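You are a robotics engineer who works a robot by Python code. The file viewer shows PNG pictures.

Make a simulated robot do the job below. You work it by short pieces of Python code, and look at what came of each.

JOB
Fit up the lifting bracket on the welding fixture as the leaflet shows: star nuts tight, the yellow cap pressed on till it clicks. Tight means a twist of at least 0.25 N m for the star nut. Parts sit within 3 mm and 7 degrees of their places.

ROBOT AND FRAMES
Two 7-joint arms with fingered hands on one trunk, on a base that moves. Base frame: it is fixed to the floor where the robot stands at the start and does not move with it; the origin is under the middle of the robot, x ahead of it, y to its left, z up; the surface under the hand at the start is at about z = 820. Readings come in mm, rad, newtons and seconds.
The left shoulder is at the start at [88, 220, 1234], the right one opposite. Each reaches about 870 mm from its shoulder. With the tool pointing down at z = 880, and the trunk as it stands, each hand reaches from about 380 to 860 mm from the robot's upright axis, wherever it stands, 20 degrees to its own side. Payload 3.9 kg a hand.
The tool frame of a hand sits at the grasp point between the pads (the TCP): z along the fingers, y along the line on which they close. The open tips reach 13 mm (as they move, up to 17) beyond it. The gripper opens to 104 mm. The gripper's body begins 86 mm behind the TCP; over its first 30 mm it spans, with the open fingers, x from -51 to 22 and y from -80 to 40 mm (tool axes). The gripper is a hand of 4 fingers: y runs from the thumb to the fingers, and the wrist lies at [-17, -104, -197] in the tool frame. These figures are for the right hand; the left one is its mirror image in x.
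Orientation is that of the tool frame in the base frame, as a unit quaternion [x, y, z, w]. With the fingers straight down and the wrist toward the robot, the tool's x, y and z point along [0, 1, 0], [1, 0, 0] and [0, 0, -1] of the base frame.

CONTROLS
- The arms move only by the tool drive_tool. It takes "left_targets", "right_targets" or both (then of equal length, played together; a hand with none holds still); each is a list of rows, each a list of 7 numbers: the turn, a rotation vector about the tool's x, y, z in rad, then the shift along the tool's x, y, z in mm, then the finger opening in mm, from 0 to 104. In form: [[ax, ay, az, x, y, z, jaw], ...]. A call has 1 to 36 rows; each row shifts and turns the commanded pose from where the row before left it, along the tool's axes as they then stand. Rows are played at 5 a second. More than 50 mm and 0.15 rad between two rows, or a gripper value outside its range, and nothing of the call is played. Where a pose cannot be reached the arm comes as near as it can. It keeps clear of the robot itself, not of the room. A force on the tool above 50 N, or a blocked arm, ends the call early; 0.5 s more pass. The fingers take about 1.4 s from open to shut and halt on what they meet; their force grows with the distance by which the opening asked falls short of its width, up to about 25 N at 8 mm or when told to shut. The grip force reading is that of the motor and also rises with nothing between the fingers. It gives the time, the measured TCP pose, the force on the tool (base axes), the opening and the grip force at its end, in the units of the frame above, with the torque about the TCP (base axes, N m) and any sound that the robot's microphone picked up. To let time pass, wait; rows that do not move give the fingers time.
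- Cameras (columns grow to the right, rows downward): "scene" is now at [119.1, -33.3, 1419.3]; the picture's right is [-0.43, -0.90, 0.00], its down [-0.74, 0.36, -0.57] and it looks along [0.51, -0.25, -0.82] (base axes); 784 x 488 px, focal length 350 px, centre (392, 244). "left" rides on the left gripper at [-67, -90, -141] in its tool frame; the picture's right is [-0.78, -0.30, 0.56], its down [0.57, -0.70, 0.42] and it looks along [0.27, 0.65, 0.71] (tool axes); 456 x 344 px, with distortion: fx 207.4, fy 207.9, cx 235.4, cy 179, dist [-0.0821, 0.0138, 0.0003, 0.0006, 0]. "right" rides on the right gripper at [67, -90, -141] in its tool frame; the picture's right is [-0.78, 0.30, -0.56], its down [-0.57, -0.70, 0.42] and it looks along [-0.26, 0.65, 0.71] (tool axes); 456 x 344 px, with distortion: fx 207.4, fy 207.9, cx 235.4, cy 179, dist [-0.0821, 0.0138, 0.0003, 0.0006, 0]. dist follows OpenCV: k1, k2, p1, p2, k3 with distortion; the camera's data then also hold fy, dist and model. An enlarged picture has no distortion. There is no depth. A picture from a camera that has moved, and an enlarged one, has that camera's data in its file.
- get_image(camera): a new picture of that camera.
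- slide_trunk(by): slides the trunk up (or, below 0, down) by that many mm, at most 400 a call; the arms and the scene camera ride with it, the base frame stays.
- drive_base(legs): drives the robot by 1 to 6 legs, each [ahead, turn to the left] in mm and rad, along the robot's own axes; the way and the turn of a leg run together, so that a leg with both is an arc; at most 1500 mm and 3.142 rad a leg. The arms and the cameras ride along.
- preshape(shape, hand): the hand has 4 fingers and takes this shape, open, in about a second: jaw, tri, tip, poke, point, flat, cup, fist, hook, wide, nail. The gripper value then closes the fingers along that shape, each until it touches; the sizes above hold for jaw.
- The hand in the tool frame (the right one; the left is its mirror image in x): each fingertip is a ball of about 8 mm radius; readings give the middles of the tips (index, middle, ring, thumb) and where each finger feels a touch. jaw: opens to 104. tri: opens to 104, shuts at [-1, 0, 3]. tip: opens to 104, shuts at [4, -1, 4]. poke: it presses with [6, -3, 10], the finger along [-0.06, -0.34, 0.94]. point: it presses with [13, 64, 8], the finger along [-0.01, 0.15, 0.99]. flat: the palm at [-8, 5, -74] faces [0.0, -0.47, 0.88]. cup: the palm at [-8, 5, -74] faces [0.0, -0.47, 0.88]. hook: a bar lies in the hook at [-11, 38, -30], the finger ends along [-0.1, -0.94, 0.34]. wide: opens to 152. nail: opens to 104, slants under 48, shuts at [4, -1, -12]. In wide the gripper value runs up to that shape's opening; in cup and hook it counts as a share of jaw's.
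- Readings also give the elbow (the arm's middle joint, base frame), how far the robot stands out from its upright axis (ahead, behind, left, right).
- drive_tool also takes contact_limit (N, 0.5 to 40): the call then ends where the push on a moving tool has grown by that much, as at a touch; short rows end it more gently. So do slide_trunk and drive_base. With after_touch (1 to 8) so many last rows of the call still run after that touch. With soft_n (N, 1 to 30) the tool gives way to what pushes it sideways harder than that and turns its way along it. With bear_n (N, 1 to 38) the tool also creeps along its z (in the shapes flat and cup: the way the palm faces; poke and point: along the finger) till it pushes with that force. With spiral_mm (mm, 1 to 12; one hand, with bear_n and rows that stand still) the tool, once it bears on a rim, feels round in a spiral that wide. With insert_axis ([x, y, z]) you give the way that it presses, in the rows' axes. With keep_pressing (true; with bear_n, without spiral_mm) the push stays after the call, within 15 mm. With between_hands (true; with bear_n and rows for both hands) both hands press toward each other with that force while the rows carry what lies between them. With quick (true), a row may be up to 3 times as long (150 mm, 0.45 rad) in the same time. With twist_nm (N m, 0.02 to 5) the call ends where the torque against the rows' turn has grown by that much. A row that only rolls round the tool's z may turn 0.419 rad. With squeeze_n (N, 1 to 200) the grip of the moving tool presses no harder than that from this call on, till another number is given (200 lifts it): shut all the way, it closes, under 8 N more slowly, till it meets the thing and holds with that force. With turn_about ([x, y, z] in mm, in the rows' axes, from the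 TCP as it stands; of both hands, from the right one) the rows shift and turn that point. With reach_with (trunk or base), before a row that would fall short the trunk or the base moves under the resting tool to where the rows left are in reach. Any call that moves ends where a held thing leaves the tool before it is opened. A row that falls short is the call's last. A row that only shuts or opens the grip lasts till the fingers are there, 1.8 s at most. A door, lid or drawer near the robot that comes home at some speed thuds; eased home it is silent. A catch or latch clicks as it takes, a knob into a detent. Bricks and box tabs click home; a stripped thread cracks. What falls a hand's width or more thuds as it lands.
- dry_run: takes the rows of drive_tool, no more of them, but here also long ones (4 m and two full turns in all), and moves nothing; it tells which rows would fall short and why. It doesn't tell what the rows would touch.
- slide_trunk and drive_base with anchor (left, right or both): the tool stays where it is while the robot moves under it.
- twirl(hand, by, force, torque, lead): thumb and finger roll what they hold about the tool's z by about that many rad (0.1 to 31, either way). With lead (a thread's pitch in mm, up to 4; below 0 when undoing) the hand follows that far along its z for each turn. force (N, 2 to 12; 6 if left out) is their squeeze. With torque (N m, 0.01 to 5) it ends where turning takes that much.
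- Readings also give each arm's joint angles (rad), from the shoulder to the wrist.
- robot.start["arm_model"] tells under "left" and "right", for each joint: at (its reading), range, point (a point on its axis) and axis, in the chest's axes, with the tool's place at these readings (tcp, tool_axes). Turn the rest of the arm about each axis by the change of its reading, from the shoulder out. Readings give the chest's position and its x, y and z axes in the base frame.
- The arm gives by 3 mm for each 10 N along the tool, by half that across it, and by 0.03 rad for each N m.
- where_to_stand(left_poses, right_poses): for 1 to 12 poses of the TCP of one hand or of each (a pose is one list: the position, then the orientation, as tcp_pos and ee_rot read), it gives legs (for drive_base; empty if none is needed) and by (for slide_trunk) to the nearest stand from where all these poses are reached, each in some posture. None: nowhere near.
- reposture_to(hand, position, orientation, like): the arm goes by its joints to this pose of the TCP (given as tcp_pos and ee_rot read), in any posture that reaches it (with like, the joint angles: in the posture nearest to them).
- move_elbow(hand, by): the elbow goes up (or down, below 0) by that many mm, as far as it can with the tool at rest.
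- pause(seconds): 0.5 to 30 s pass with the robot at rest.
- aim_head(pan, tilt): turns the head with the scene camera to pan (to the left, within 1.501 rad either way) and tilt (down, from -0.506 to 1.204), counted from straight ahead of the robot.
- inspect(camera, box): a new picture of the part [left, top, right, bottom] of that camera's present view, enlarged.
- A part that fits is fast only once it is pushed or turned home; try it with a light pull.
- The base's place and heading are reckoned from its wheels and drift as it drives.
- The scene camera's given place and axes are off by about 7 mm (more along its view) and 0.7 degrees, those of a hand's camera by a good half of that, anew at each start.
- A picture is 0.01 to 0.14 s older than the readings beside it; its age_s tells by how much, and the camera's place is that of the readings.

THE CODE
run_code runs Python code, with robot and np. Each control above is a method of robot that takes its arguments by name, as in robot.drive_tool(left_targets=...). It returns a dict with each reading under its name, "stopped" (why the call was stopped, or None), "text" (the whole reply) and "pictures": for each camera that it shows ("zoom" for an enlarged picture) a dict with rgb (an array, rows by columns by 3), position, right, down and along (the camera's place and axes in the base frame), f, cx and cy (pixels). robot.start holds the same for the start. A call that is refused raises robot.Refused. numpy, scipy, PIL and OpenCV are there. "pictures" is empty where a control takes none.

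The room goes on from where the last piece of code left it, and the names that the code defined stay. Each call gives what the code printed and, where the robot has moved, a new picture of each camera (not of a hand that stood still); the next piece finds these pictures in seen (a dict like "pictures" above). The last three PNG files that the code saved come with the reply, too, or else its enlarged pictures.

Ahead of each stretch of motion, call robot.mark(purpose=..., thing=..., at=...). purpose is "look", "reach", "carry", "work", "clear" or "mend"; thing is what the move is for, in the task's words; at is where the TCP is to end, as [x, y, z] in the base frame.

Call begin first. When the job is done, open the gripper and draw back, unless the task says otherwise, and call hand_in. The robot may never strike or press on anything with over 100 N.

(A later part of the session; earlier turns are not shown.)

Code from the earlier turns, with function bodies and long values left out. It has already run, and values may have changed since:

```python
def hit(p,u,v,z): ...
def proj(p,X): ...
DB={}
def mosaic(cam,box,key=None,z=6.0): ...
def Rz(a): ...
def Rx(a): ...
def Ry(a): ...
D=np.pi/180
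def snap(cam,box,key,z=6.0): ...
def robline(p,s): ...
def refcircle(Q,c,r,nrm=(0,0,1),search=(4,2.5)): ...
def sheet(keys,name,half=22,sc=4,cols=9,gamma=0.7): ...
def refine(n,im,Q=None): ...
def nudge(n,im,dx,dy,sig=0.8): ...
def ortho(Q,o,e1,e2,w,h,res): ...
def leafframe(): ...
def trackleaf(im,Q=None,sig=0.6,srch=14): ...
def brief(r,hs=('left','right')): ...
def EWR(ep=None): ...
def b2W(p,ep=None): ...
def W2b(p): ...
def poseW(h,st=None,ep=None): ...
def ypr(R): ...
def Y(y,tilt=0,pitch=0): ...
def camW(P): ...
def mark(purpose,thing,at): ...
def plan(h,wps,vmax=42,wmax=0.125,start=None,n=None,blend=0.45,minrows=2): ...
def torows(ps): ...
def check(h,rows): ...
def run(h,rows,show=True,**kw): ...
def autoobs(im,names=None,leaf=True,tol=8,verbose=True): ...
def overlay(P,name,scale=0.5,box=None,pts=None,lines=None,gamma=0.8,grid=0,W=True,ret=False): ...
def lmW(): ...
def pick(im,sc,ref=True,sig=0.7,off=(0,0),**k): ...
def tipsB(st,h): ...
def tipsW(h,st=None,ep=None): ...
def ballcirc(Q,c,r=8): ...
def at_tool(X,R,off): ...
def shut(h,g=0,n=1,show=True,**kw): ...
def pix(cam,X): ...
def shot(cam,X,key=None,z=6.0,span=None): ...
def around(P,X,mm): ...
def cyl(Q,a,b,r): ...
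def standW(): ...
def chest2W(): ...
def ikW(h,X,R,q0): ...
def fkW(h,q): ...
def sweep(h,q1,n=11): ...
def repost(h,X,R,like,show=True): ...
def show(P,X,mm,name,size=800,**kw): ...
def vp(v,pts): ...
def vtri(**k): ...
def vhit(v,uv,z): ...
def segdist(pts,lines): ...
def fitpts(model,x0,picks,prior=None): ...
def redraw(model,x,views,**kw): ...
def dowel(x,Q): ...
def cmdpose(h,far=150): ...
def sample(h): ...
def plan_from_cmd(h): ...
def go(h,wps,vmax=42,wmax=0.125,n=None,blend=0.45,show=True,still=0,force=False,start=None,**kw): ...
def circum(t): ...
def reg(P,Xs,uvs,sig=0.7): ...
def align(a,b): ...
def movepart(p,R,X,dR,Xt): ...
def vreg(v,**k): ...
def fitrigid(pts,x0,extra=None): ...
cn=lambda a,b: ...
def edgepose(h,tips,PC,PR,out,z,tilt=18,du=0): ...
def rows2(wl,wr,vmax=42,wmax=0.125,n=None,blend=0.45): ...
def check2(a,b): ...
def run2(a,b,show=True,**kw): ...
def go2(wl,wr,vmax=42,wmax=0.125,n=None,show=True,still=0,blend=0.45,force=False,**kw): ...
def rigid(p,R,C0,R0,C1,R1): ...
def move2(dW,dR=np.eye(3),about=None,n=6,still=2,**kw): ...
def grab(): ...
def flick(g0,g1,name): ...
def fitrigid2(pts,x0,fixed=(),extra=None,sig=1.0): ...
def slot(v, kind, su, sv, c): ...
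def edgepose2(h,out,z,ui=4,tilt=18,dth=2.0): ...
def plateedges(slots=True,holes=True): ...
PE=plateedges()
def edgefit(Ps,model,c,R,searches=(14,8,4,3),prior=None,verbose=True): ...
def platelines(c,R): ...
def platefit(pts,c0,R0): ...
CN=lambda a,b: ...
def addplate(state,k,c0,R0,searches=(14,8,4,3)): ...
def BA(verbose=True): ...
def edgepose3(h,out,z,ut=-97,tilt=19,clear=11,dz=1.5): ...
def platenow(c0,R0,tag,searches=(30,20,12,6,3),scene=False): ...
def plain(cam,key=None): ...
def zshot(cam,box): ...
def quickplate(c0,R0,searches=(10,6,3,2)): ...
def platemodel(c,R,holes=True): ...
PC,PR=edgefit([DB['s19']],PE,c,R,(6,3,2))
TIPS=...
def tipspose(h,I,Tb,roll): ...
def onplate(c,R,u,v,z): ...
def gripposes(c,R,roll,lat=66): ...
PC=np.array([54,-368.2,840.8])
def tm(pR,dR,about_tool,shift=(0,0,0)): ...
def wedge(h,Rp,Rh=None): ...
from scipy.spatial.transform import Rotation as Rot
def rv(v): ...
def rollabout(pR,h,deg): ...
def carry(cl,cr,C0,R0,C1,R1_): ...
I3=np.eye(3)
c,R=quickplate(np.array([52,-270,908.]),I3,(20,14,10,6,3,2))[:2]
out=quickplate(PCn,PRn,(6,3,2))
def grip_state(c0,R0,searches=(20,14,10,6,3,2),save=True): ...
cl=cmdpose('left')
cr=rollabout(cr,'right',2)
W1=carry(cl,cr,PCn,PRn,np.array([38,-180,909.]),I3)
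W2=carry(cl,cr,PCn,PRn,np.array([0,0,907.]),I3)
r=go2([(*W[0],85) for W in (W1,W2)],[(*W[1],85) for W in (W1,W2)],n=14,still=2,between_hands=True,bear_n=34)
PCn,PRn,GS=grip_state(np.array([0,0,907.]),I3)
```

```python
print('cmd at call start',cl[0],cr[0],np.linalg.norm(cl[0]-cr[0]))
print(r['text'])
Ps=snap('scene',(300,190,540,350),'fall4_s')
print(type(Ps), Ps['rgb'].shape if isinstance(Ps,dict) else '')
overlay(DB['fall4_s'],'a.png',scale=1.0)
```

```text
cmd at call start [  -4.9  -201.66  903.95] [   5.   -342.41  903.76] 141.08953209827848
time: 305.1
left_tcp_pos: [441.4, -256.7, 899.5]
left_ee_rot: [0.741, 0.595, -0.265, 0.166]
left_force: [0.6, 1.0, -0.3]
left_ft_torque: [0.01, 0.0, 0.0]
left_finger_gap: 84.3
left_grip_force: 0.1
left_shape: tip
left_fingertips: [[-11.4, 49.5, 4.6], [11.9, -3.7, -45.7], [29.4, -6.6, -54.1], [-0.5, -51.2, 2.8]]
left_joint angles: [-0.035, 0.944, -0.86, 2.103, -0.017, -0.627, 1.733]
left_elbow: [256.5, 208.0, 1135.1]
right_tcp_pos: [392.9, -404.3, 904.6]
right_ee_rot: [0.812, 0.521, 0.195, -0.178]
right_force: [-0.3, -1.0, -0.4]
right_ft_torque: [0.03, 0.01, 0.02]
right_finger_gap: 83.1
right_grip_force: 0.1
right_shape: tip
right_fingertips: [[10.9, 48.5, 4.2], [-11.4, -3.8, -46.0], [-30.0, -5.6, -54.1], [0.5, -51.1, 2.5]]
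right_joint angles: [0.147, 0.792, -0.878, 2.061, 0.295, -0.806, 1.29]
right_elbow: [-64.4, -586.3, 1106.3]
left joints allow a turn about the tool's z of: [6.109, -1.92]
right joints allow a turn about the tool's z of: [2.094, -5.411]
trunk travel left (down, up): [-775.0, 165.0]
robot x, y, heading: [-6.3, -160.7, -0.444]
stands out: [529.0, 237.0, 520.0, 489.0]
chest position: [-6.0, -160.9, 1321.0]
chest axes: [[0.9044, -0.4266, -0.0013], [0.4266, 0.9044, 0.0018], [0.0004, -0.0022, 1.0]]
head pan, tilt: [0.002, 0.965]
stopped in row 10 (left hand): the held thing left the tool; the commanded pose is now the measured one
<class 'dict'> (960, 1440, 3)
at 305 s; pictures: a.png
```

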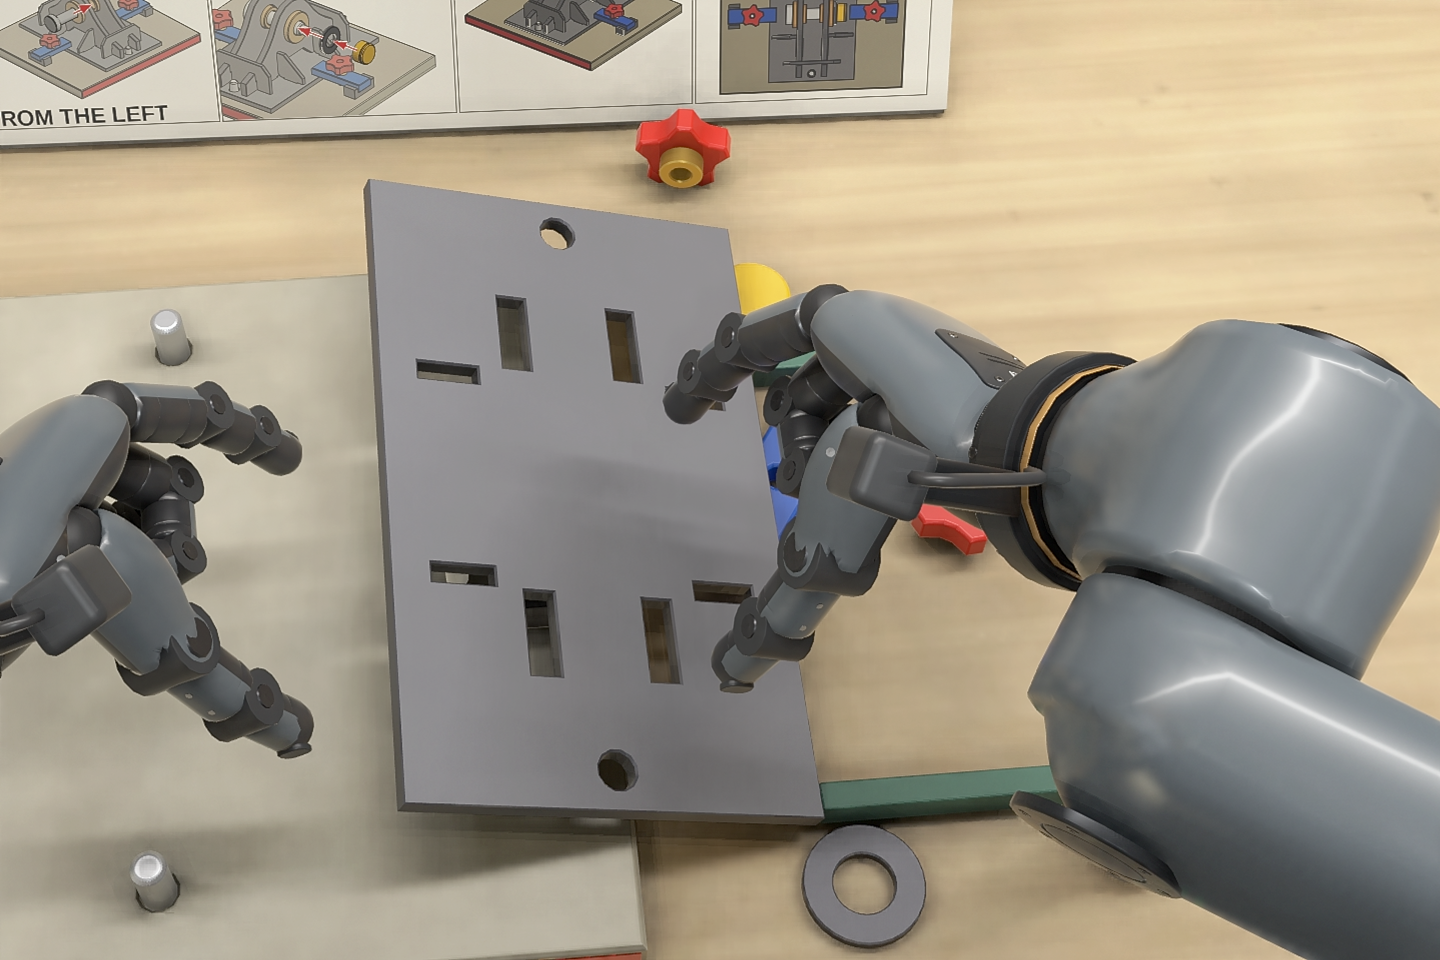

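```python
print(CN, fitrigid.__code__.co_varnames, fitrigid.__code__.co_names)
Q=camW(DB['fall4_s'])
from scipy.optimize import least_squares
cor=np.array([[122,75,0],[122,-75,0],[-122,-75,0],[-122,75,0],[107.85,0,0],[-107.85,0,0]],float)
uv=np.array([[371,179],[727,230],[826,818],[405,802],[557,234],[618,770]],float)
def f(x):
    R=Rz(x[3])@Ry(x[4])@Rx(x[5]); return (np.array(proj(Q,x[:3]+cor@R.T))-uv).ravel()
s=least_squares(f,[35,-150,865,0,0,0.3]); x=s.x; print(x[:3],np.degrees(x[3:]),s.fun)
c0=x[:3];R0=Rz(x[3])@Ry(x[4])@Rx(x[5])
Pl=mosaic('left',(230,100,420,325),'fall4_l',z=4); Pr=mosaic('right',(60,95,270,340),'fall4_r',z=4)
res=[]
for k in ('fall4_s','fall4_l','fall4_r'):
    res.append(edgefit([DB[k]],PE,c0,R0,(14,8,4,3))[:2])
PC,PR=edgefit([DB[k] for k in ('fall4_s','fall4_l','fall4_r')],PE,c0,R0,(14,8,4,3))[:2]
for nm,X in zip(('FL','FR','NR','NL'),cor[:4]): print(nm,PC+PR@X,PC+PR@(X-[0,0,8]))
overlay(DB['fall4_l'],'a.png',scale=1.2,lines=platelines(PC,PR))
overlay(DB['fall4_r'],'b.png',scale=1.2,lines=platelines(PC,PR))
```

```text
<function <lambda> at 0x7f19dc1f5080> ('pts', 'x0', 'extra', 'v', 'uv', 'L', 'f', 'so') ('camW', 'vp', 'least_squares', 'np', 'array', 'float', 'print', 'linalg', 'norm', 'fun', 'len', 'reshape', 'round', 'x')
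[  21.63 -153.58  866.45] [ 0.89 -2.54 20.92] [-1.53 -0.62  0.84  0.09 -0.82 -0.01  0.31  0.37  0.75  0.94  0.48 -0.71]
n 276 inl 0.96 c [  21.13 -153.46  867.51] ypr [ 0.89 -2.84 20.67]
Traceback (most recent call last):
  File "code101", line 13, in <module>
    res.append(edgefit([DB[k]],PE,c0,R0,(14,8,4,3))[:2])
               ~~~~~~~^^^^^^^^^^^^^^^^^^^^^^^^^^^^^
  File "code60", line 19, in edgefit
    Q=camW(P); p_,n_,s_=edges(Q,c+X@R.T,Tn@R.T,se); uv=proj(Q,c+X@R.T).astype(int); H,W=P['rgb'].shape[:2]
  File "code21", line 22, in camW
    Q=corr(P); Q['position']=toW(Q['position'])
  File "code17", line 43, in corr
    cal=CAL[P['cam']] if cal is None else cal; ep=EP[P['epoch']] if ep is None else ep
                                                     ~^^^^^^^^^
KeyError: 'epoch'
at 305 s; pictures: 2109_zoom.png, 2110_zoom.png, 2111_zoom.png
```

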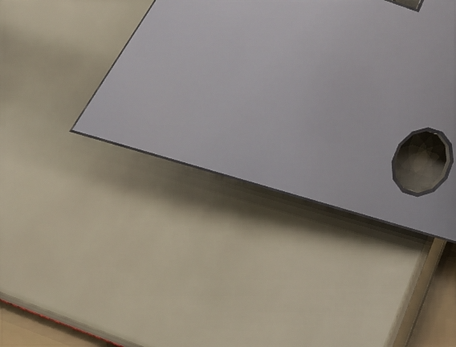

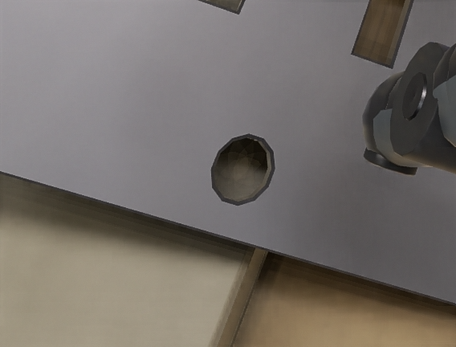

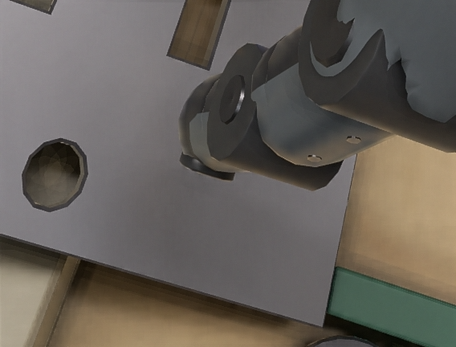

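```python
snap('left',(230,100,420,325),'fall4_l',z=4); snap('right',(60,95,270,340),'fall4_r',z=4)
for k in ('fall4_l','fall4_r'):
    edgefit([DB[k]],PE,c0,R0,(14,8,4,3))
PC,PR=edgefit([DB[k] for k in ('fall4_s','fall4_l','fall4_r')],PE,c0,R0,(14,8,4,3))[:2]
for nm,X in zip(('FL','FR','NR','NL'),cor[:4]): print(nm,PC+PR@X,PC+PR@(X-[0,0,8]))
overlay(DB['fall4_l'],'a.png',scale=1.2,lines=platelines(PC,PR))
overlay(DB['fall4_r'],'b.png',scale=1.2,lines=platelines(PC,PR))
```

```text
n 264 inl 0.91 c [  21.23 -153.48  868.37] ypr [ 0.91 -2.76 20.52]
n 258 inl 0.92 c [  21.68 -153.96  867.73] ypr [ 0.85 -2.79 20.46]
n 796 inl 0.80 c [  21.59 -153.74  867.48] ypr [ 0.79 -2.99 20.22]
FL [141.09 -81.71 899.72] [141.44 -78.94 892.22]
FR [ 145.73 -222.41  847.95] [ 146.08 -219.64  840.45]
NR [ -97.92 -225.77  835.24] [ -97.56 -223.    827.74]
NL [-102.56  -85.06  887.01] [-102.2   -82.29  879.51]
at 305 s; pictures: a.png, b.png
```

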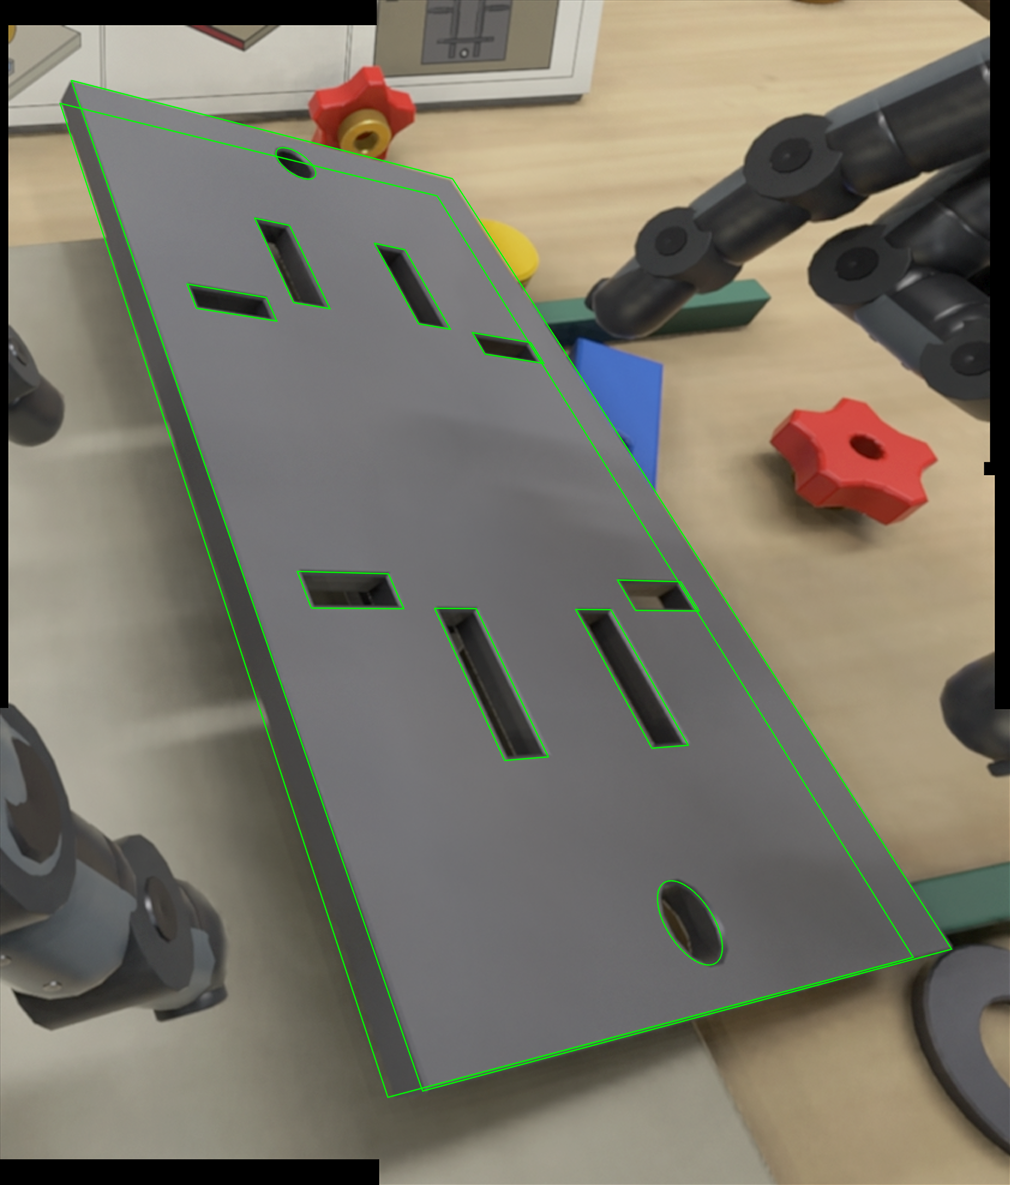

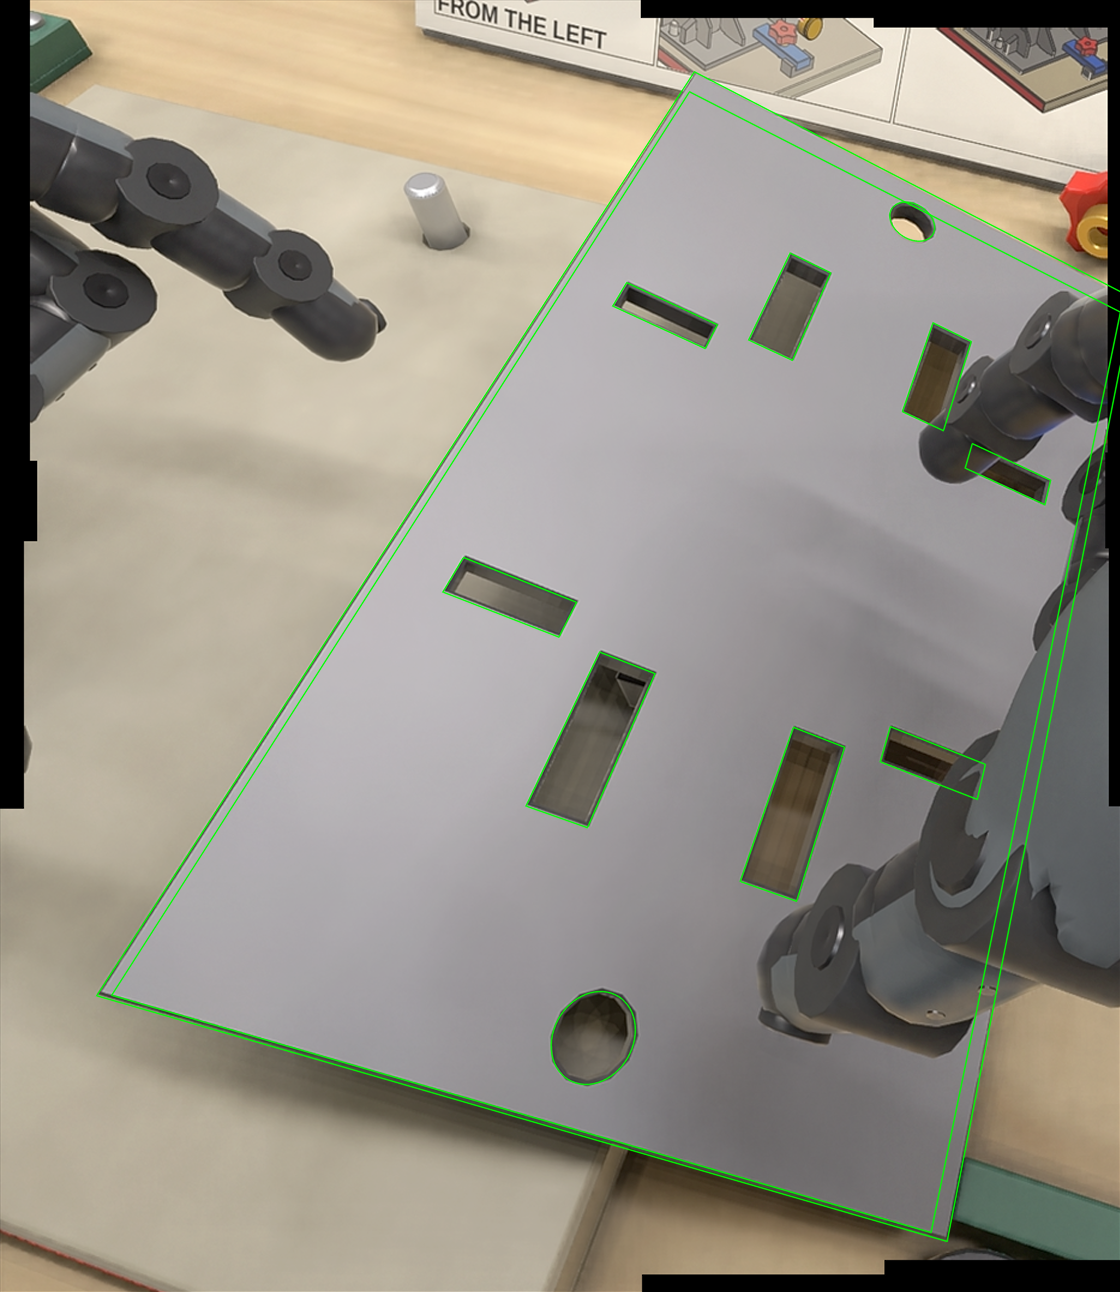

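```python
PC=np.array([21.4,-153.6,867.8]); PR=Rz(0.88*D)@Ry(-2.8*D)@Rx(20.55*D)
Qs=camW(DB['fall4_s']); Ql=camW(DB['fall4_l'])
for uv_ in [(822,782),(1050,765),(826,808),(1050,790)]: print('bar',hit(Qs,*uv_,830.3))
print('washer',hit(Qs,864,885,823))
for uv_ in [(580,339),(662,365),(655,485)]: print('clamp',hit(Ql,uv_[0]/1.2,uv_[1]/1.2,832.5))
print('clamp hole',hit(Ql,622/1.2,441/1.2,832.5))
print('nut1',hit(Ql,867/1.2,447/1.2,840.3))
for uv_ in [(540,302),(755,281),(768,295),(548,320)]: print('far bar',hit(Ql,uv_[0]/1.2,uv_[1]/1.2,830.3))
for u in (-103,-2,60):
    print(u,'L bottom',onplate(PC,PR,u,75,-8),'R bottom',onplate(PC,PR,u,-75,-8),'R top',onplate(PC,PR,u,-75,0))
print('under stud',(np.array([0,-105,875])-PC)@PR,'cap',(np.array([122,-222,837])-PC)@PR)
```

```text
bar [ -83.47 -226.98  830.3 ]
bar [ -83.54 -306.97  830.3 ]
bar [ -92.93 -226.95  830.3 ]
bar [ -92.57 -305.05  830.3 ]
washer [-118.36 -236.89  823.  ]
clamp [  79.96 -242.18  832.5 ]
clamp [  65.54 -262.77  832.5 ]
clamp [  22.93 -233.58  832.5 ]
clamp hole [  39.2  -232.81  832.5 ]
nut1 [  21.31 -296.57  840.3 ]
far bar [  99.76 -239.65  830.3 ]
far bar [  98.8  -321.37  830.3 ]
far bar [  91.75 -321.46  830.3 ]
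far bar [  91.41 -238.08  830.3 ]
-103 L bottom [-83.51 -82.17 881.58] R bottom [ -78.78 -222.57  828.99] R top [ -79.1  -225.38  836.47]
-2 L bottom [ 17.36 -80.62 886.52] R bottom [  22.09 -221.02  833.92] R top [  21.77 -223.83  841.41]
60 L bottom [ 79.28 -79.67 889.54] R bottom [  84.01 -220.07  836.95] R top [  83.69 -222.88  844.44]
under stud [-20.27  48.69  -9.49] cap [ 97.91 -77.99  -8.81]
at 305 s; pictures: none, as the robot has not moved
```

```python
def loc2W(pR,c,R): return (c+R@pR[0],R@pR[1])
AL=loc2W(tipspose('left',np.array([4,77+9+3,-17.]),np.array([-96,81.5+3,-6.5]),30),PC,PR)
AR=tipspose('right',np.array([28,-229-12-3,843.5]),np.array([-71.5,-230.5-3,829.8]),25)
for h,a_ in (('left',AL),('right',AR)): print(h,a_[0],ypr(a_[1]),a_[0]+a_[1]@TIPS[h][0],a_[0]+a_[1]@TIPS[h][3],wedge(h,PR,a_[1]))
print(tipsW('left')[[0,3]],tipsW('right')[[0,3]])
wl=[(AL[0]+[0,10,8],AL[1],85),(AL[0],AL[1],85)]
wr=[(AR[0]+[0,-8,45],AR[1],85),(AR[0]+[0,-4,12],AR[1],85),(AR[0],AR[1],85)]
wl=[(AL[0]+[0,16,10],AL[1],85),(AL[0]+[0,6,3],AL[1],85),(AL[0],AL[1],85)]
a,b=rows2(wl,wr,n=10); print(check2(a,b)[0])
mark('mend','base plate',(AL[0]+AR[0])/2)
r=go2(wl,wr,n=10,still=2,contact_limit=8)
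PCn,PRn,GS=grip_state(PC,PR,(10,6,3,2))
```

```text
left [-27.   -62.74 887.18] [12.29 -9.21  2.32] [ 23.27 -64.26 883.3 ] [-76.88 -73.7  886.66] [30.05  8.62  8.59]
right [ -22.02 -245.35  837.05] [-9.42 26.67 -6.17] [  28.  -244.   843.5] [ -71.17 -233.53  829.84] [  4.54 -11.26  -7.15]
[[ 22.82 -48.2  899.09]
 [-78.43 -50.74 901.09]] [[  28.13 -188.24  902.29]
 [ -71.76 -193.72  907.09]]
True
t 310.1 stopped: None
left W [-26.85 -63.13 889.  ] yaw/tilt [12.27 -9.37  2.32] F [-0.39  1.03  0.1 ] T [ 0.02 -0.02 -0.03] gap 84.3 grip 0.1
   tips [[-11.4, 49.5, 4.6], [11.9, -3.7, -45.7], [29.4, -6.6, -54.1], [-0.5, -51.2, 2.8]] q [0.244, 0.726, -1.087, 2.058, -0.075, -1.318, 1.632]
right W [ -23.65 -244.82  836.7 ] yaw/tilt [-9.7  26.63 -5.99] F [0.41 0.9  0.4 ] T [-0.03  0.05 -0.03] gap 83.1 grip 0.0
   tips [[10.9, 48.5, 4.2], [-11.4, -3.8, -46.0], [-30.0, -5.6, -54.1], [0.5, -51.1, 2.5]] q [-0.119, 0.621, -0.773, 1.843, -0.239, -0.586, 1.429]
   >> left_mean force: [0.34, -0.18, 0.27]
   >> right_mean force: [0.49, 0.66, 0.18]
   >> left joints allow a turn about the tool's z of: [5.934, -1.047]
   >> right joints allow a turn about the tool's z of: [1.571, -5.76]
n 232 inl 0.93 c [  21.16 -153.38  868.16] ypr [ 0.78 -2.49 20.59]
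    left tips [  4.67  88.61 -16.19 -95.93  83.55  -5.32] wedge [30.24  8.8   8.33]
n 249 inl 0.97 c [  20.97 -152.83  867.02] ypr [ 0.81 -2.62 20.58]
    right tips [  2.53 -93.94   8.8  -96.49 -84.75  -3.13] wedge [  4.48 -11.38  -7.23]
at 310 s; pictures: scene, right, left, 2159_zoom.png, 2160_zoom.png
```

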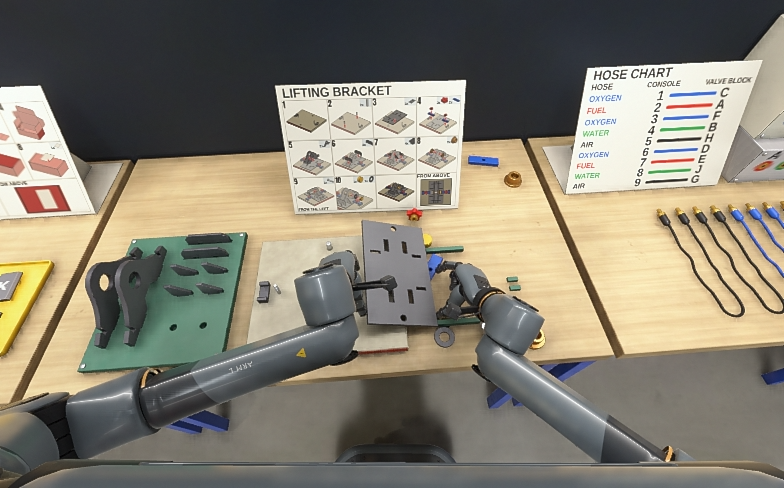

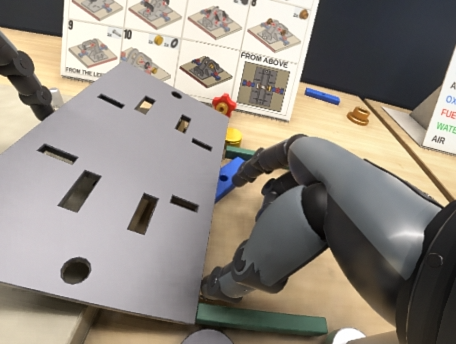

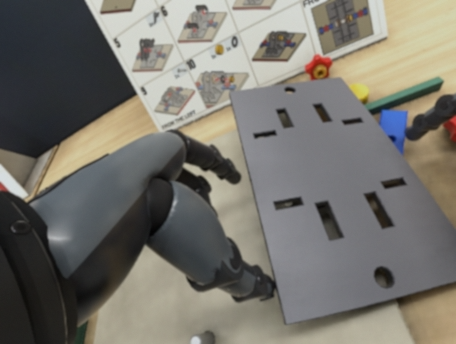

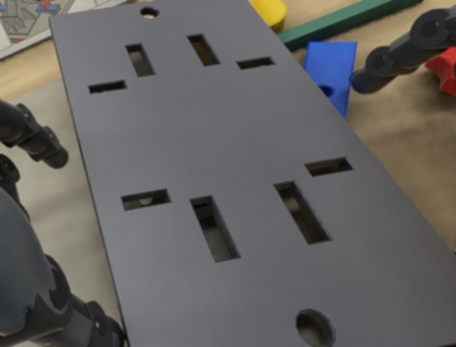

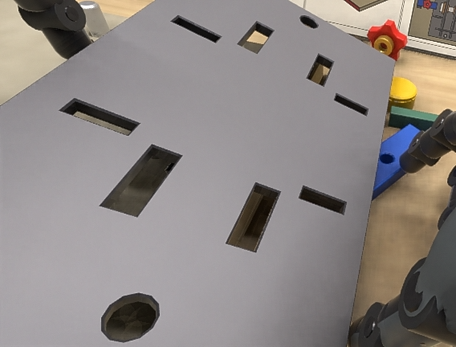

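```python
mark('mend','base plate',[-25,-153,862])
cl=cmdpose('left'); cr=cmdpose('right')
r=go2([(cl[0]+[0,0,-1],cl[1],85)],[(cr[0]+[0,0,-1.5],cr[1],85)],n=3,still=4,between_hands=True,bear_n=19)
PCn,PRn,GS=grip_state(PC,PR,(10,6,3,2))
```

```text
t 312.0 stopped: None
left W [-24.78 -74.21 885.7 ] yaw/tilt [10.97 -8.52  2.53] F [ 0.62 21.2   7.4 ] T [ 0.04  0.43 -1.04] gap 85.2 grip 0.2
   tips [[-11.3, 50.5, 3.6], [11.9, -3.7, -45.7], [29.4, -6.6, -54.1], [7.1, -50.6, 1.6]] q [0.271, 0.684, -1.1, 2.021, -0.066, -1.333, 1.606]
right W [ -24.24 -233.39  839.1 ] yaw/tilt [-8.44 25.63 -6.27] F [  1.14 -16.25  -0.7 ] T [-0.14  0.01  0.83] gap 83.3 grip 0.0
   tips [[10.9, 48.5, 4.2], [-11.4, -3.8, -46.0], [-30.0, -5.6, -54.1], [-7.4, -51.5, 2.2]] q [-0.105, 0.606, -0.791, 1.847, -0.243, -0.616, 1.408]
   >> left_mean force: [5.89, 15.26, 7.72]
   >> left_touch: [[-17.7, 47.8, -1.3], -, -, [3.0, -57.0, 5.6]]
   >> right_mean force: [-4.08, -12.06, 0.18]
   >> right_touch: [-, -, -, [-5.4, -52.4, 4.0]]
   >> left joints allow a turn about the tool's z of: [5.585, -1.047]
   >> right joints allow a turn about the tool's z of: [0.873, -5.934]
n 226 inl 0.91 c [  21.01 -155.21  866.76] ypr [-0.19 -3.3  20.29]
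    left tips [  6.46  78.91 -13.71 -95.87  81.52  -4.47] wedge [29.15  8.2   9.13]
n 249 inl 0.97 c [  19.62 -155.04  865.78] ypr [-0.1  -3.11 20.5 ]
    right tips [  4.63 -78.84   6.81 -96.49 -80.69  -3.71] wedge [ 3.87 -9.44 -6.27]
at 312 s; pictures: scene, right, left, 2188_zoom.png, 2189_zoom.png
```

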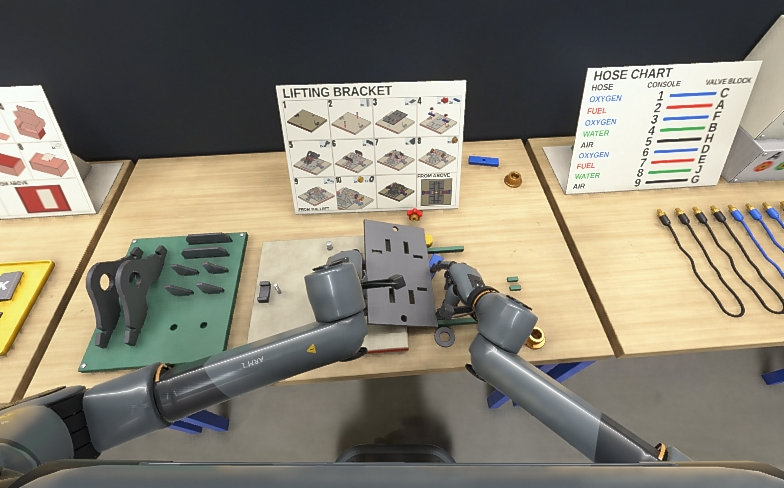

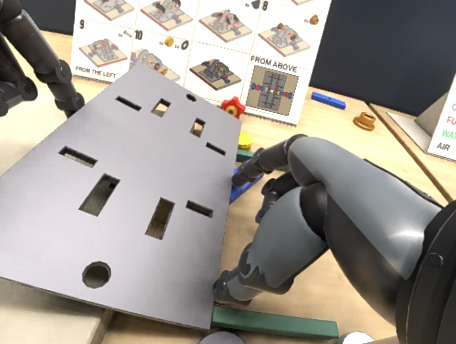

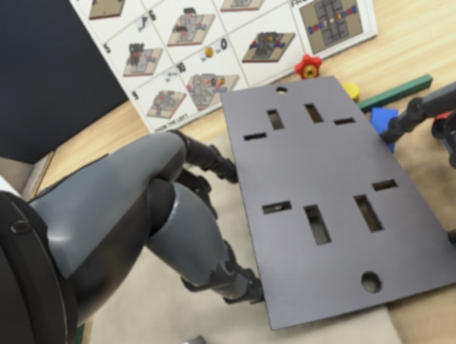

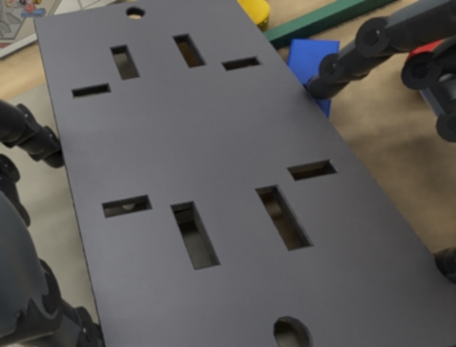

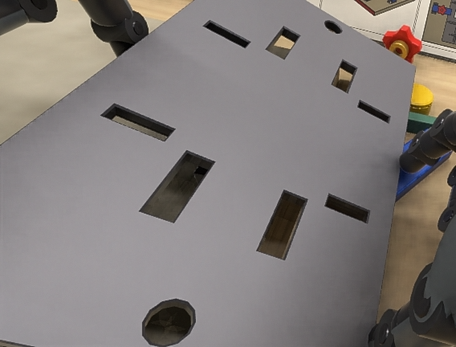

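```python
PC,PR=PCn,PRn
cl=cmdpose('left'); cr=cmdpose('right')
S0=np.array([0,-107,874.]); S1=np.array([128,-220,838.]); ax=(S1-S0)/np.linalg.norm(S1-S0)
def piv(th):
    dR=rv(ax*th*D); return dR,(lambda X: S0+dR@(X-S0))
TR=tipsW('right'); TL=tipsW('left')
dR,mv=piv(-13); print(mv(TR[3])-TR[3])
if (mv(TR[3])-TR[3])[2]<0: sg=1
else: sg=-1
Ic=cr[0]+cr[1]@TIPS['right'][0]; Tc=cr[0]+cr[1]@TIPS['right'][3]
print('cmd I,T',Ic,Tc,'act',TR[[0,3]],TL[[0,3]])
def rightpose(fr,out,dzI):
    dR,mv=piv(sg*13*fr)
    T=Tc+mv(TR[3])-TR[3]+[0,0,3*min(1,2*fr)]
    e=onplate(PC,PR,4,-75,-8); de=mv(e)-e
    I=Ic+[de[0],de[1]-out,dzI]
    p,R=tipspose('right',I,T,25+2*fr); p=p+T-(p+R@TIPS['right'][3]); return p,R
def leftpose(fr):
    dR,mv=piv(sg*13*fr)
    X=(TL[0]+TL[3])/2; p=mv(X)+dR@(cl[0]-X)
    return tm((p,dR@cl[1]),Ry(1.7*D*fr),TIPS['left'][3])
wr=[(*rightpose(0.03,9,0),85),(*rightpose(0.5,9,-1),85),(*rightpose(1,8,-3),85)]
wl=[(*leftpose(0.03),85),(*leftpose(0.5),85),(*leftpose(1),85)]
for w in wr: print('R',w[0]+w[1]@TIPS['right'][0],w[0]+w[1]@TIPS['right'][3],ypr(w[1]))
for w in wl: print('L',w[0]+w[1]@TIPS['left'][0],w[0]+w[1]@TIPS['left'][3],ypr(w[1]))
dR,mv=piv(sg*13); PC1,PR1=mv(PC),dR@PR; print(PC1,Rot.from_matrix(PR1).as_euler('ZYX',degrees=True),onplate(PC1,PR1,4,-75,-8))
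a,b=rows2(wl,wr,n=11); print(check2(a,b)[0]); print(np.array(b)[:,:6])
```

```text
[ 1.65 -8.36 32.08]
cmd I,T [  26.53 -224.43  847.74] [ -72.66 -214.06  834.1 ] act [[  25.27 -231.29  844.83]
 [ -75.13 -229.17  828.86]] [[ 26.89 -76.46 881.61]
 [-75.83 -76.86 885.27]]
R [  25.39 -233.38  847.6 ] [ -72.68 -214.39  835.22] [-14.62  27.63  -5.28]
R [  26.54 -235.91  846.74] [ -72.47 -218.92  853.  ] [-18.66  25.33   6.39]
R [  25.7  -236.52  845.1 ] [ -71.01 -222.42  869.18] [-21.61  22.83  17.32]
L [ 23.82 -84.53 877.28] [-76.32 -94.   881.1 ] [12.36 -9.31  2.6 ]
L [ 23.25 -83.88 872.48] [-75.95 -94.96 885.38] [ 14.75 -12.55   8.37]
L [ 22.12 -83.49 867.42] [-75.22 -95.59 889.96] [ 17.76 -15.68  14.75]
[  21.8  -155.02  871.2 ] [ 2.37  5.41 11.03] [  26.66 -226.96  848.72]
True
[[-0.01  0.    0.02 -0.78 -0.02 -0.48]
 [-0.01  0.    0.03 -1.56 -0.01 -0.96]
 [ 0.01 -0.    0.04 -1.41  0.29 -1.78]
 [ 0.04 -0.01  0.02  0.08  0.61 -2.33]
 [ 0.05 -0.01  0.02  0.28  0.54 -2.43]
 [ 0.05 -0.01  0.02  0.3   0.39 -2.38]
 [ 0.05 -0.01  0.02  0.34  0.22 -2.27]
 [ 0.05 -0.01  0.02  0.38  0.06 -2.15]
 [ 0.05 -0.01  0.02  0.39 -0.07 -2.08]
 [ 0.03 -0.01  0.01  0.24 -0.11 -1.39]
 [ 0.02 -0.    0.01  0.12 -0.08 -0.69]]
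at 312 s; pictures: scene
```

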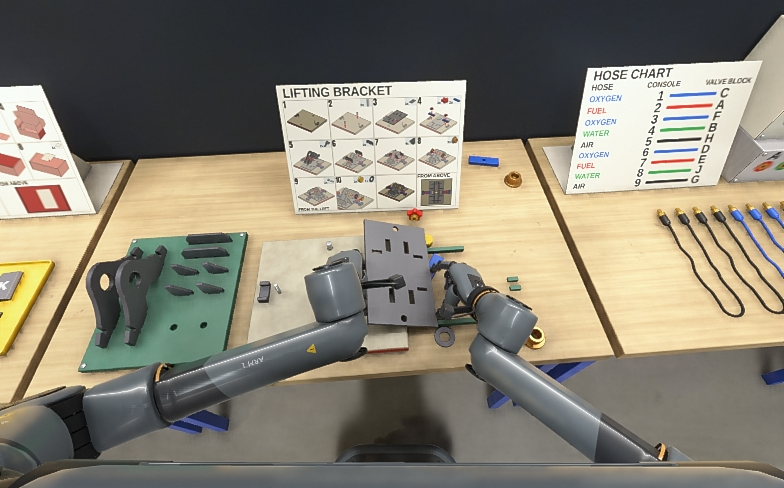

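```python
wr=[(*rightpose(0.03,9,0),85),(*rightpose(0.5,9,-1),85),(*rightpose(1.08,8,-3.5),85)]
wl=[(*leftpose(0.03),85),(*leftpose(0.5),85),(*leftpose(1.08),85)]
mark('mend','base plate',[-25,-160,870])
r=go2(wl,wr,n=12,still=2,between_hands=True,bear_n=19)
dR,mv=piv(sg*14); PC1,PR1=mv(PC),dR@PR
if r['stopped']: 
    dR,mv=piv(sg*5); PC1,PR1=mv(PC),dR@PR
PCn,PRn,GS=grip_state(PC1,PR1)
```

```text
t 315.3 stopped: None
left W [-25.29 -72.59 880.6 ] yaw/tilt [ 16.78 -15.94  16.13] F [-2.25 20.01  3.  ] T [-0.24  0.11 -1.1 ] gap 83.9 grip 0.0
   tips [[-10.7, 48.7, 4.0], [11.9, -3.7, -45.7], [29.4, -6.6, -54.1], [4.0, -51.0, 1.2]] q [0.234, 0.712, -0.956, 2.035, 0.237, -1.243, 1.56]
right W [ -21.8  -248.83  853.9 ] yaw/tilt [-20.53  22.09  18.29] F [  2.45 -18.86  -7.1 ] T [ 0.11 -0.32  0.99] gap 84.3 grip 0.1
   tips [[10.9, 48.5, 4.2], [-11.4, -3.8, -46.0], [-30.0, -5.6, -54.1], [-5.9, -49.6, 3.1]] q [0.113, 0.696, -0.77, 1.936, 0.401, -1.025, 1.246]
   >> left_mean force: [5.32, 18.96, 2.89]
   >> left_touch: [-, -, -, [-0.1, -57.3, 6.8]]
   >> right_mean force: [-4.8, -18.75, -6.91]
   >> right_touch: [-, -, -, [-1.9, -57.2, 8.3]]
   >> left joints allow a turn about the tool's z of: [1.222, -1.047]
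   >> right joints allow a turn about the tool's z of: [1.92, -0.873]
n 219 inl 0.96 c [  22.63 -157.28  871.5 ] ypr [ 2.83  6.99 10.27]
    left tips [  4.82  81.28 -18.9  -95.13  82.56  -5.81] wedge [29.19  7.49 10.08]
n 198 inl 0.95 c [  23.08 -156.73  870.19] ypr [ 2.81  6.87 10.23]
    right tips [  2.19 -95.47 -13.19 -96.01 -82.14  -3.9 ] wedge [ 16.67 -17.32   7.37]
at 315 s; pictures: scene, right, left, 2231_zoom.png, 2232_zoom.png
```

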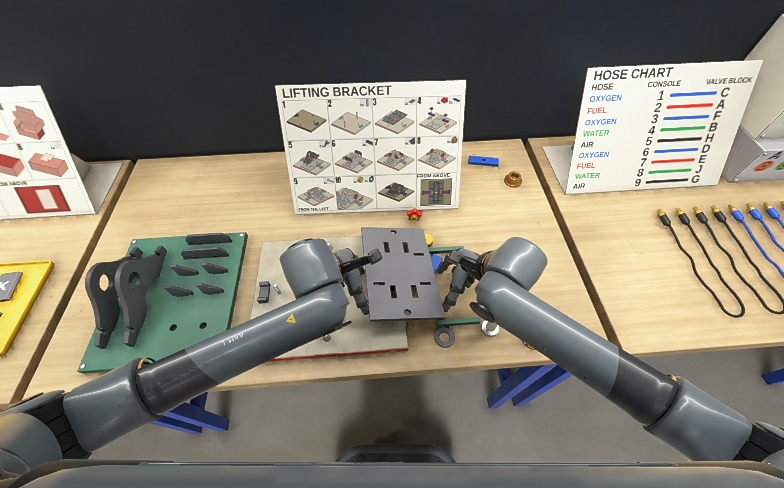

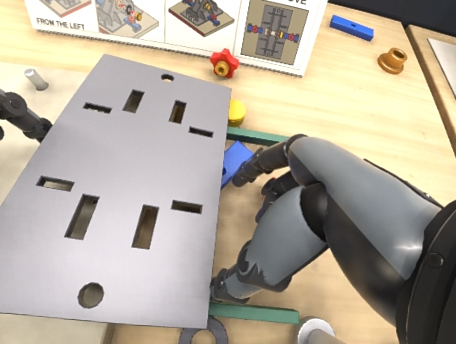

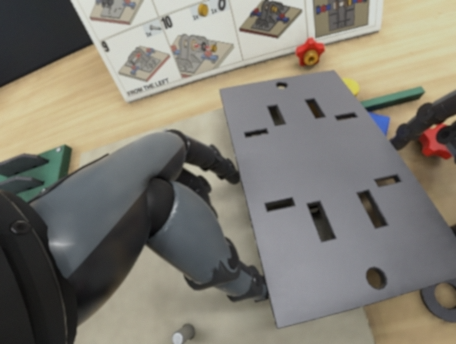

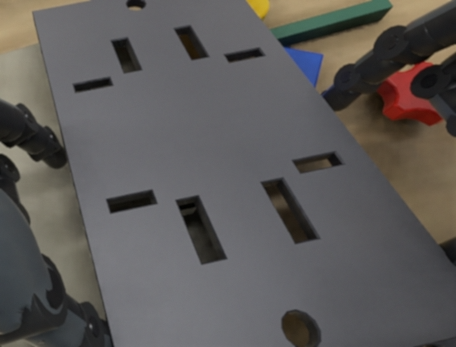

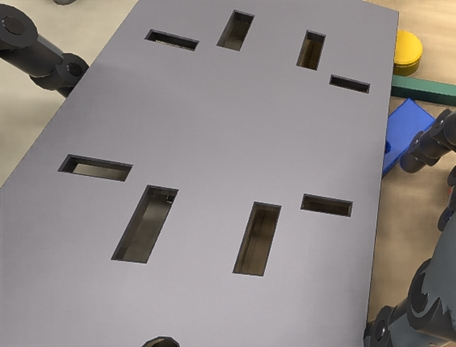

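```python
PC,PR=PCn,PRn
cl=cmdpose('left'); cr=cmdpose('right')
R0_=tm(cr,Ry(1.7*D),TIPS['right'][0],[0,0,2])
R1=rollabout(tm(R0_,Rz(11*D),TIPS['right'][3]),'right',8)
L1=tm(tm(cl,Ry(1.0*D),(TIPS['left'][0]+TIPS['left'][3])/2),Rz(-4*D),TIPS['left'][3])
Rm=rollabout(tm(R0_,Rz(3*D),TIPS['right'][3]),'right',2)
Lm=tm(tm(cl,Ry(1.0*D),(TIPS['left'][0]+TIPS['left'][3])/2),Rz(-1*D),TIPS['left'][3])
r=go2([(*Lm,85),(*L1,85)],[(*Rm,85),(*R1,85)],n=8,still=2,between_hands=True,bear_n=23)
PCn,PRn,GS=grip_state(PC,PR)
```

```text
t 317.8 stopped: None
left W [-23.33 -74.63 878.6 ] yaw/tilt [ 13.44 -15.36  17.19] F [-0.44 22.29  3.1 ] T [-0.21  0.12 -0.87] gap 83.8 grip 0.2
   tips [[-10.7, 48.7, 4.0], [11.9, -3.7, -45.7], [29.4, -6.6, -54.1], [3.1, -50.7, 3.4]] q [0.264, 0.717, -0.956, 2.021, 0.302, -1.23, 1.492]
right W [ -20.85 -241.19  855.8 ] yaw/tilt [-14.6   28.35  22.89] F [  1.62 -24.84  -5.9 ] T [ 0.19 -0.3   0.65] gap 84.5 grip 0.1
   tips [[11.0, 50.0, 3.9], [-11.4, -3.8, -46.0], [-30.0, -5.6, -54.1], [-4.7, -52.7, 2.4]] q [0.168, 0.738, -0.747, 1.892, 0.702, -0.935, 1.03]
   >> left_mean force: [7.02, 21.33, 2.92]
   >> left_touch: [[-17.4, 48.3, -3.6], -, -, [-2.9, -52.6, 5.8]]
   >> right_mean force: [-6.08, -23.24, -6.72]
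   >> right_touch: [[15.3, 51.1, -3.2], -, -, [-1.4, -57.2, 6.0]]
   >> left joints allow a turn about the tool's z of: [1.047, -1.571]
   >> right joints allow a turn about the tool's z of: [2.269, -3.142]
n 231 inl 0.97 c [  23.39 -160.    872.51] ypr [1.62 8.75 8.1 ]
    left tips [  4.47  79.19 -19.4  -95.36  81.98  -9.54] wedge [26.13  5.72  8.76]
n 230 inl 0.98 c [  22.79 -159.92  871.18] ypr [1.75 8.85 8.01]
    right tips [  7.1  -76.09 -19.28 -95.81 -79.8   -5.4 ] wedge [24.22 -6.33 10.42]
at 318 s; pictures: scene, right, left, 2260_zoom.png, 2261_zoom.png
```

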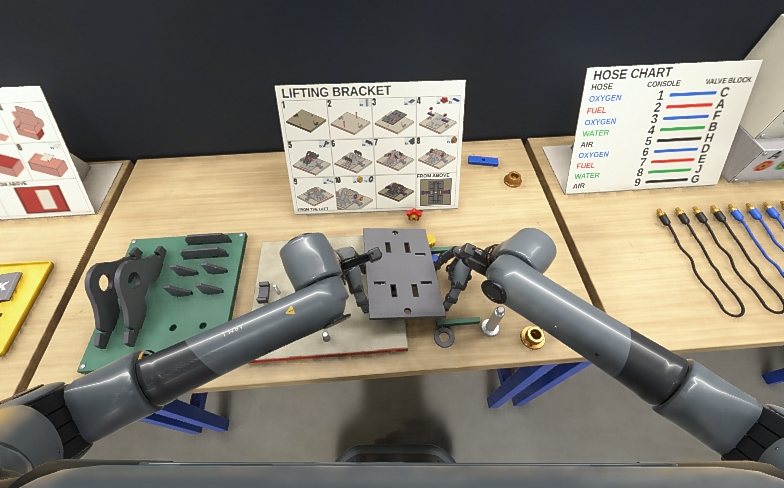

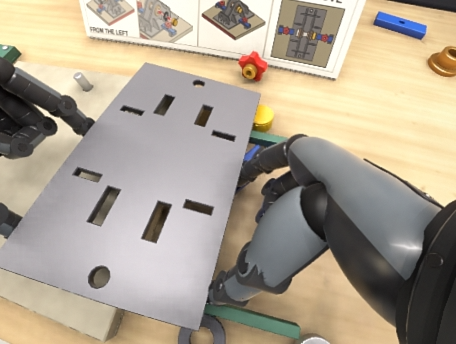

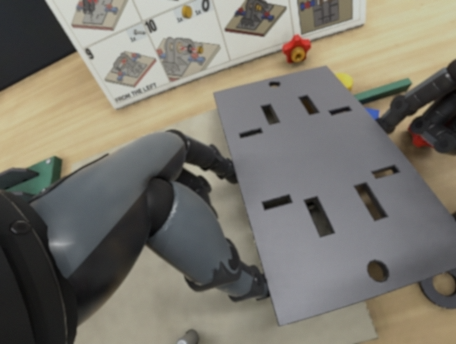

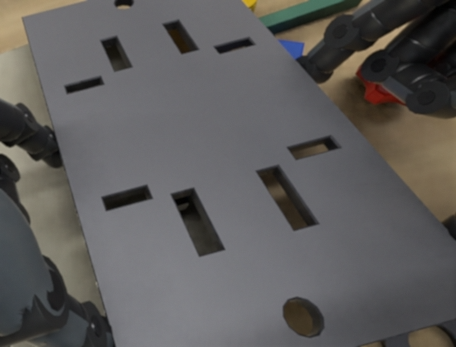

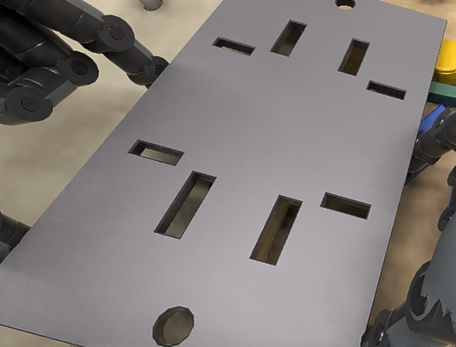

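```python
PC,PR=PCn,PRn
cl=cmdpose('left'); cr=cmdpose('right')
L1=rollabout(tm(cl,Rz(-5.5*D)@Ry(-1.0*D),TIPS['left'][3],[0,0,1]),'left',4)
R1=rollabout(tm(cr,Rz(4.5*D)@Ry(-1.0*D),TIPS['right'][3],[0,0,0]),'right',2)
r=go2([(*L1,85)],[(*R1,85)],n=5,still=4,between_hands=True,bear_n=33)
PCn,PRn,GS=grip_state(PC,PR)
cl=cmdpose('left'); cr=cmdpose('right'); print(cl[0],cr[0],np.linalg.norm(cl[0]-cr[0]))
```

```text
t 320.2 stopped: None
left W [-21.92 -75.81 877.8 ] yaw/tilt [ 11.11 -18.62  16.95] F [-0.99 32.46  0.2 ] T [-0.08  0.28  0.13] gap 82.6 grip 0.1
   tips [[-11.1, 50.0, 4.1], [11.9, -3.7, -45.7], [29.4, -6.6, -54.1], [-0.8, -50.7, 3.0]] q [0.239, 0.747, -0.941, 2.025, 0.326, -1.133, 1.45]
right W [ -19.04 -242.86  855.8 ] yaw/tilt [-11.64  29.78  22.28] F [  0.92 -32.28  -3.4 ] T [ 0.1  -0.28 -0.19] gap 88.0 grip 0.0
   tips [[11.0, 50.0, 3.9], [-11.4, -3.8, -46.0], [-30.0, -5.6, -54.1], [-1.9, -52.1, 3.0]] q [0.18, 0.754, -0.745, 1.874, 0.775, -0.901, 0.951]
   >> left_mean force: [10.64, 31.05, 0.5]
   >> left_touch: [[-15.9, 50.6, -5.6], -, -, [-6.5, -52.0, 5.0]]
   >> right_mean force: [-10.34, -31.78, -8.67]
   >> right_touch: [[16.5, 50.2, -7.0], -, -, [3.2, -55.7, 7.3]]
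   >> left joints allow a turn about the tool's z of: [0.873, -1.745]
   >> right joints allow a turn about the tool's z of: [2.443, -2.443]
n 246 inl 0.92 c [  24.27 -160.39  872.8 ] ypr [1.9  8.66 8.34]
    left tips [  6.59  75.33 -19.22 -94.03  80.67  -9.38] wedge [28.82  2.42  7.83]
n 240 inl 0.96 c [  24.37 -159.02  872.07] ypr [2.05 8.78 8.08]
    right tips [  6.66 -76.13 -19.21 -95.2  -81.97  -5.73] wedge [24.67 -3.56 10.04]
[-25.05 -90.08 881.39] [ -21.28 -224.64  861.46] 136.0767611167225
at 320 s; pictures: scene, right, left, 2289_zoom.png, 2290_zoom.png
```

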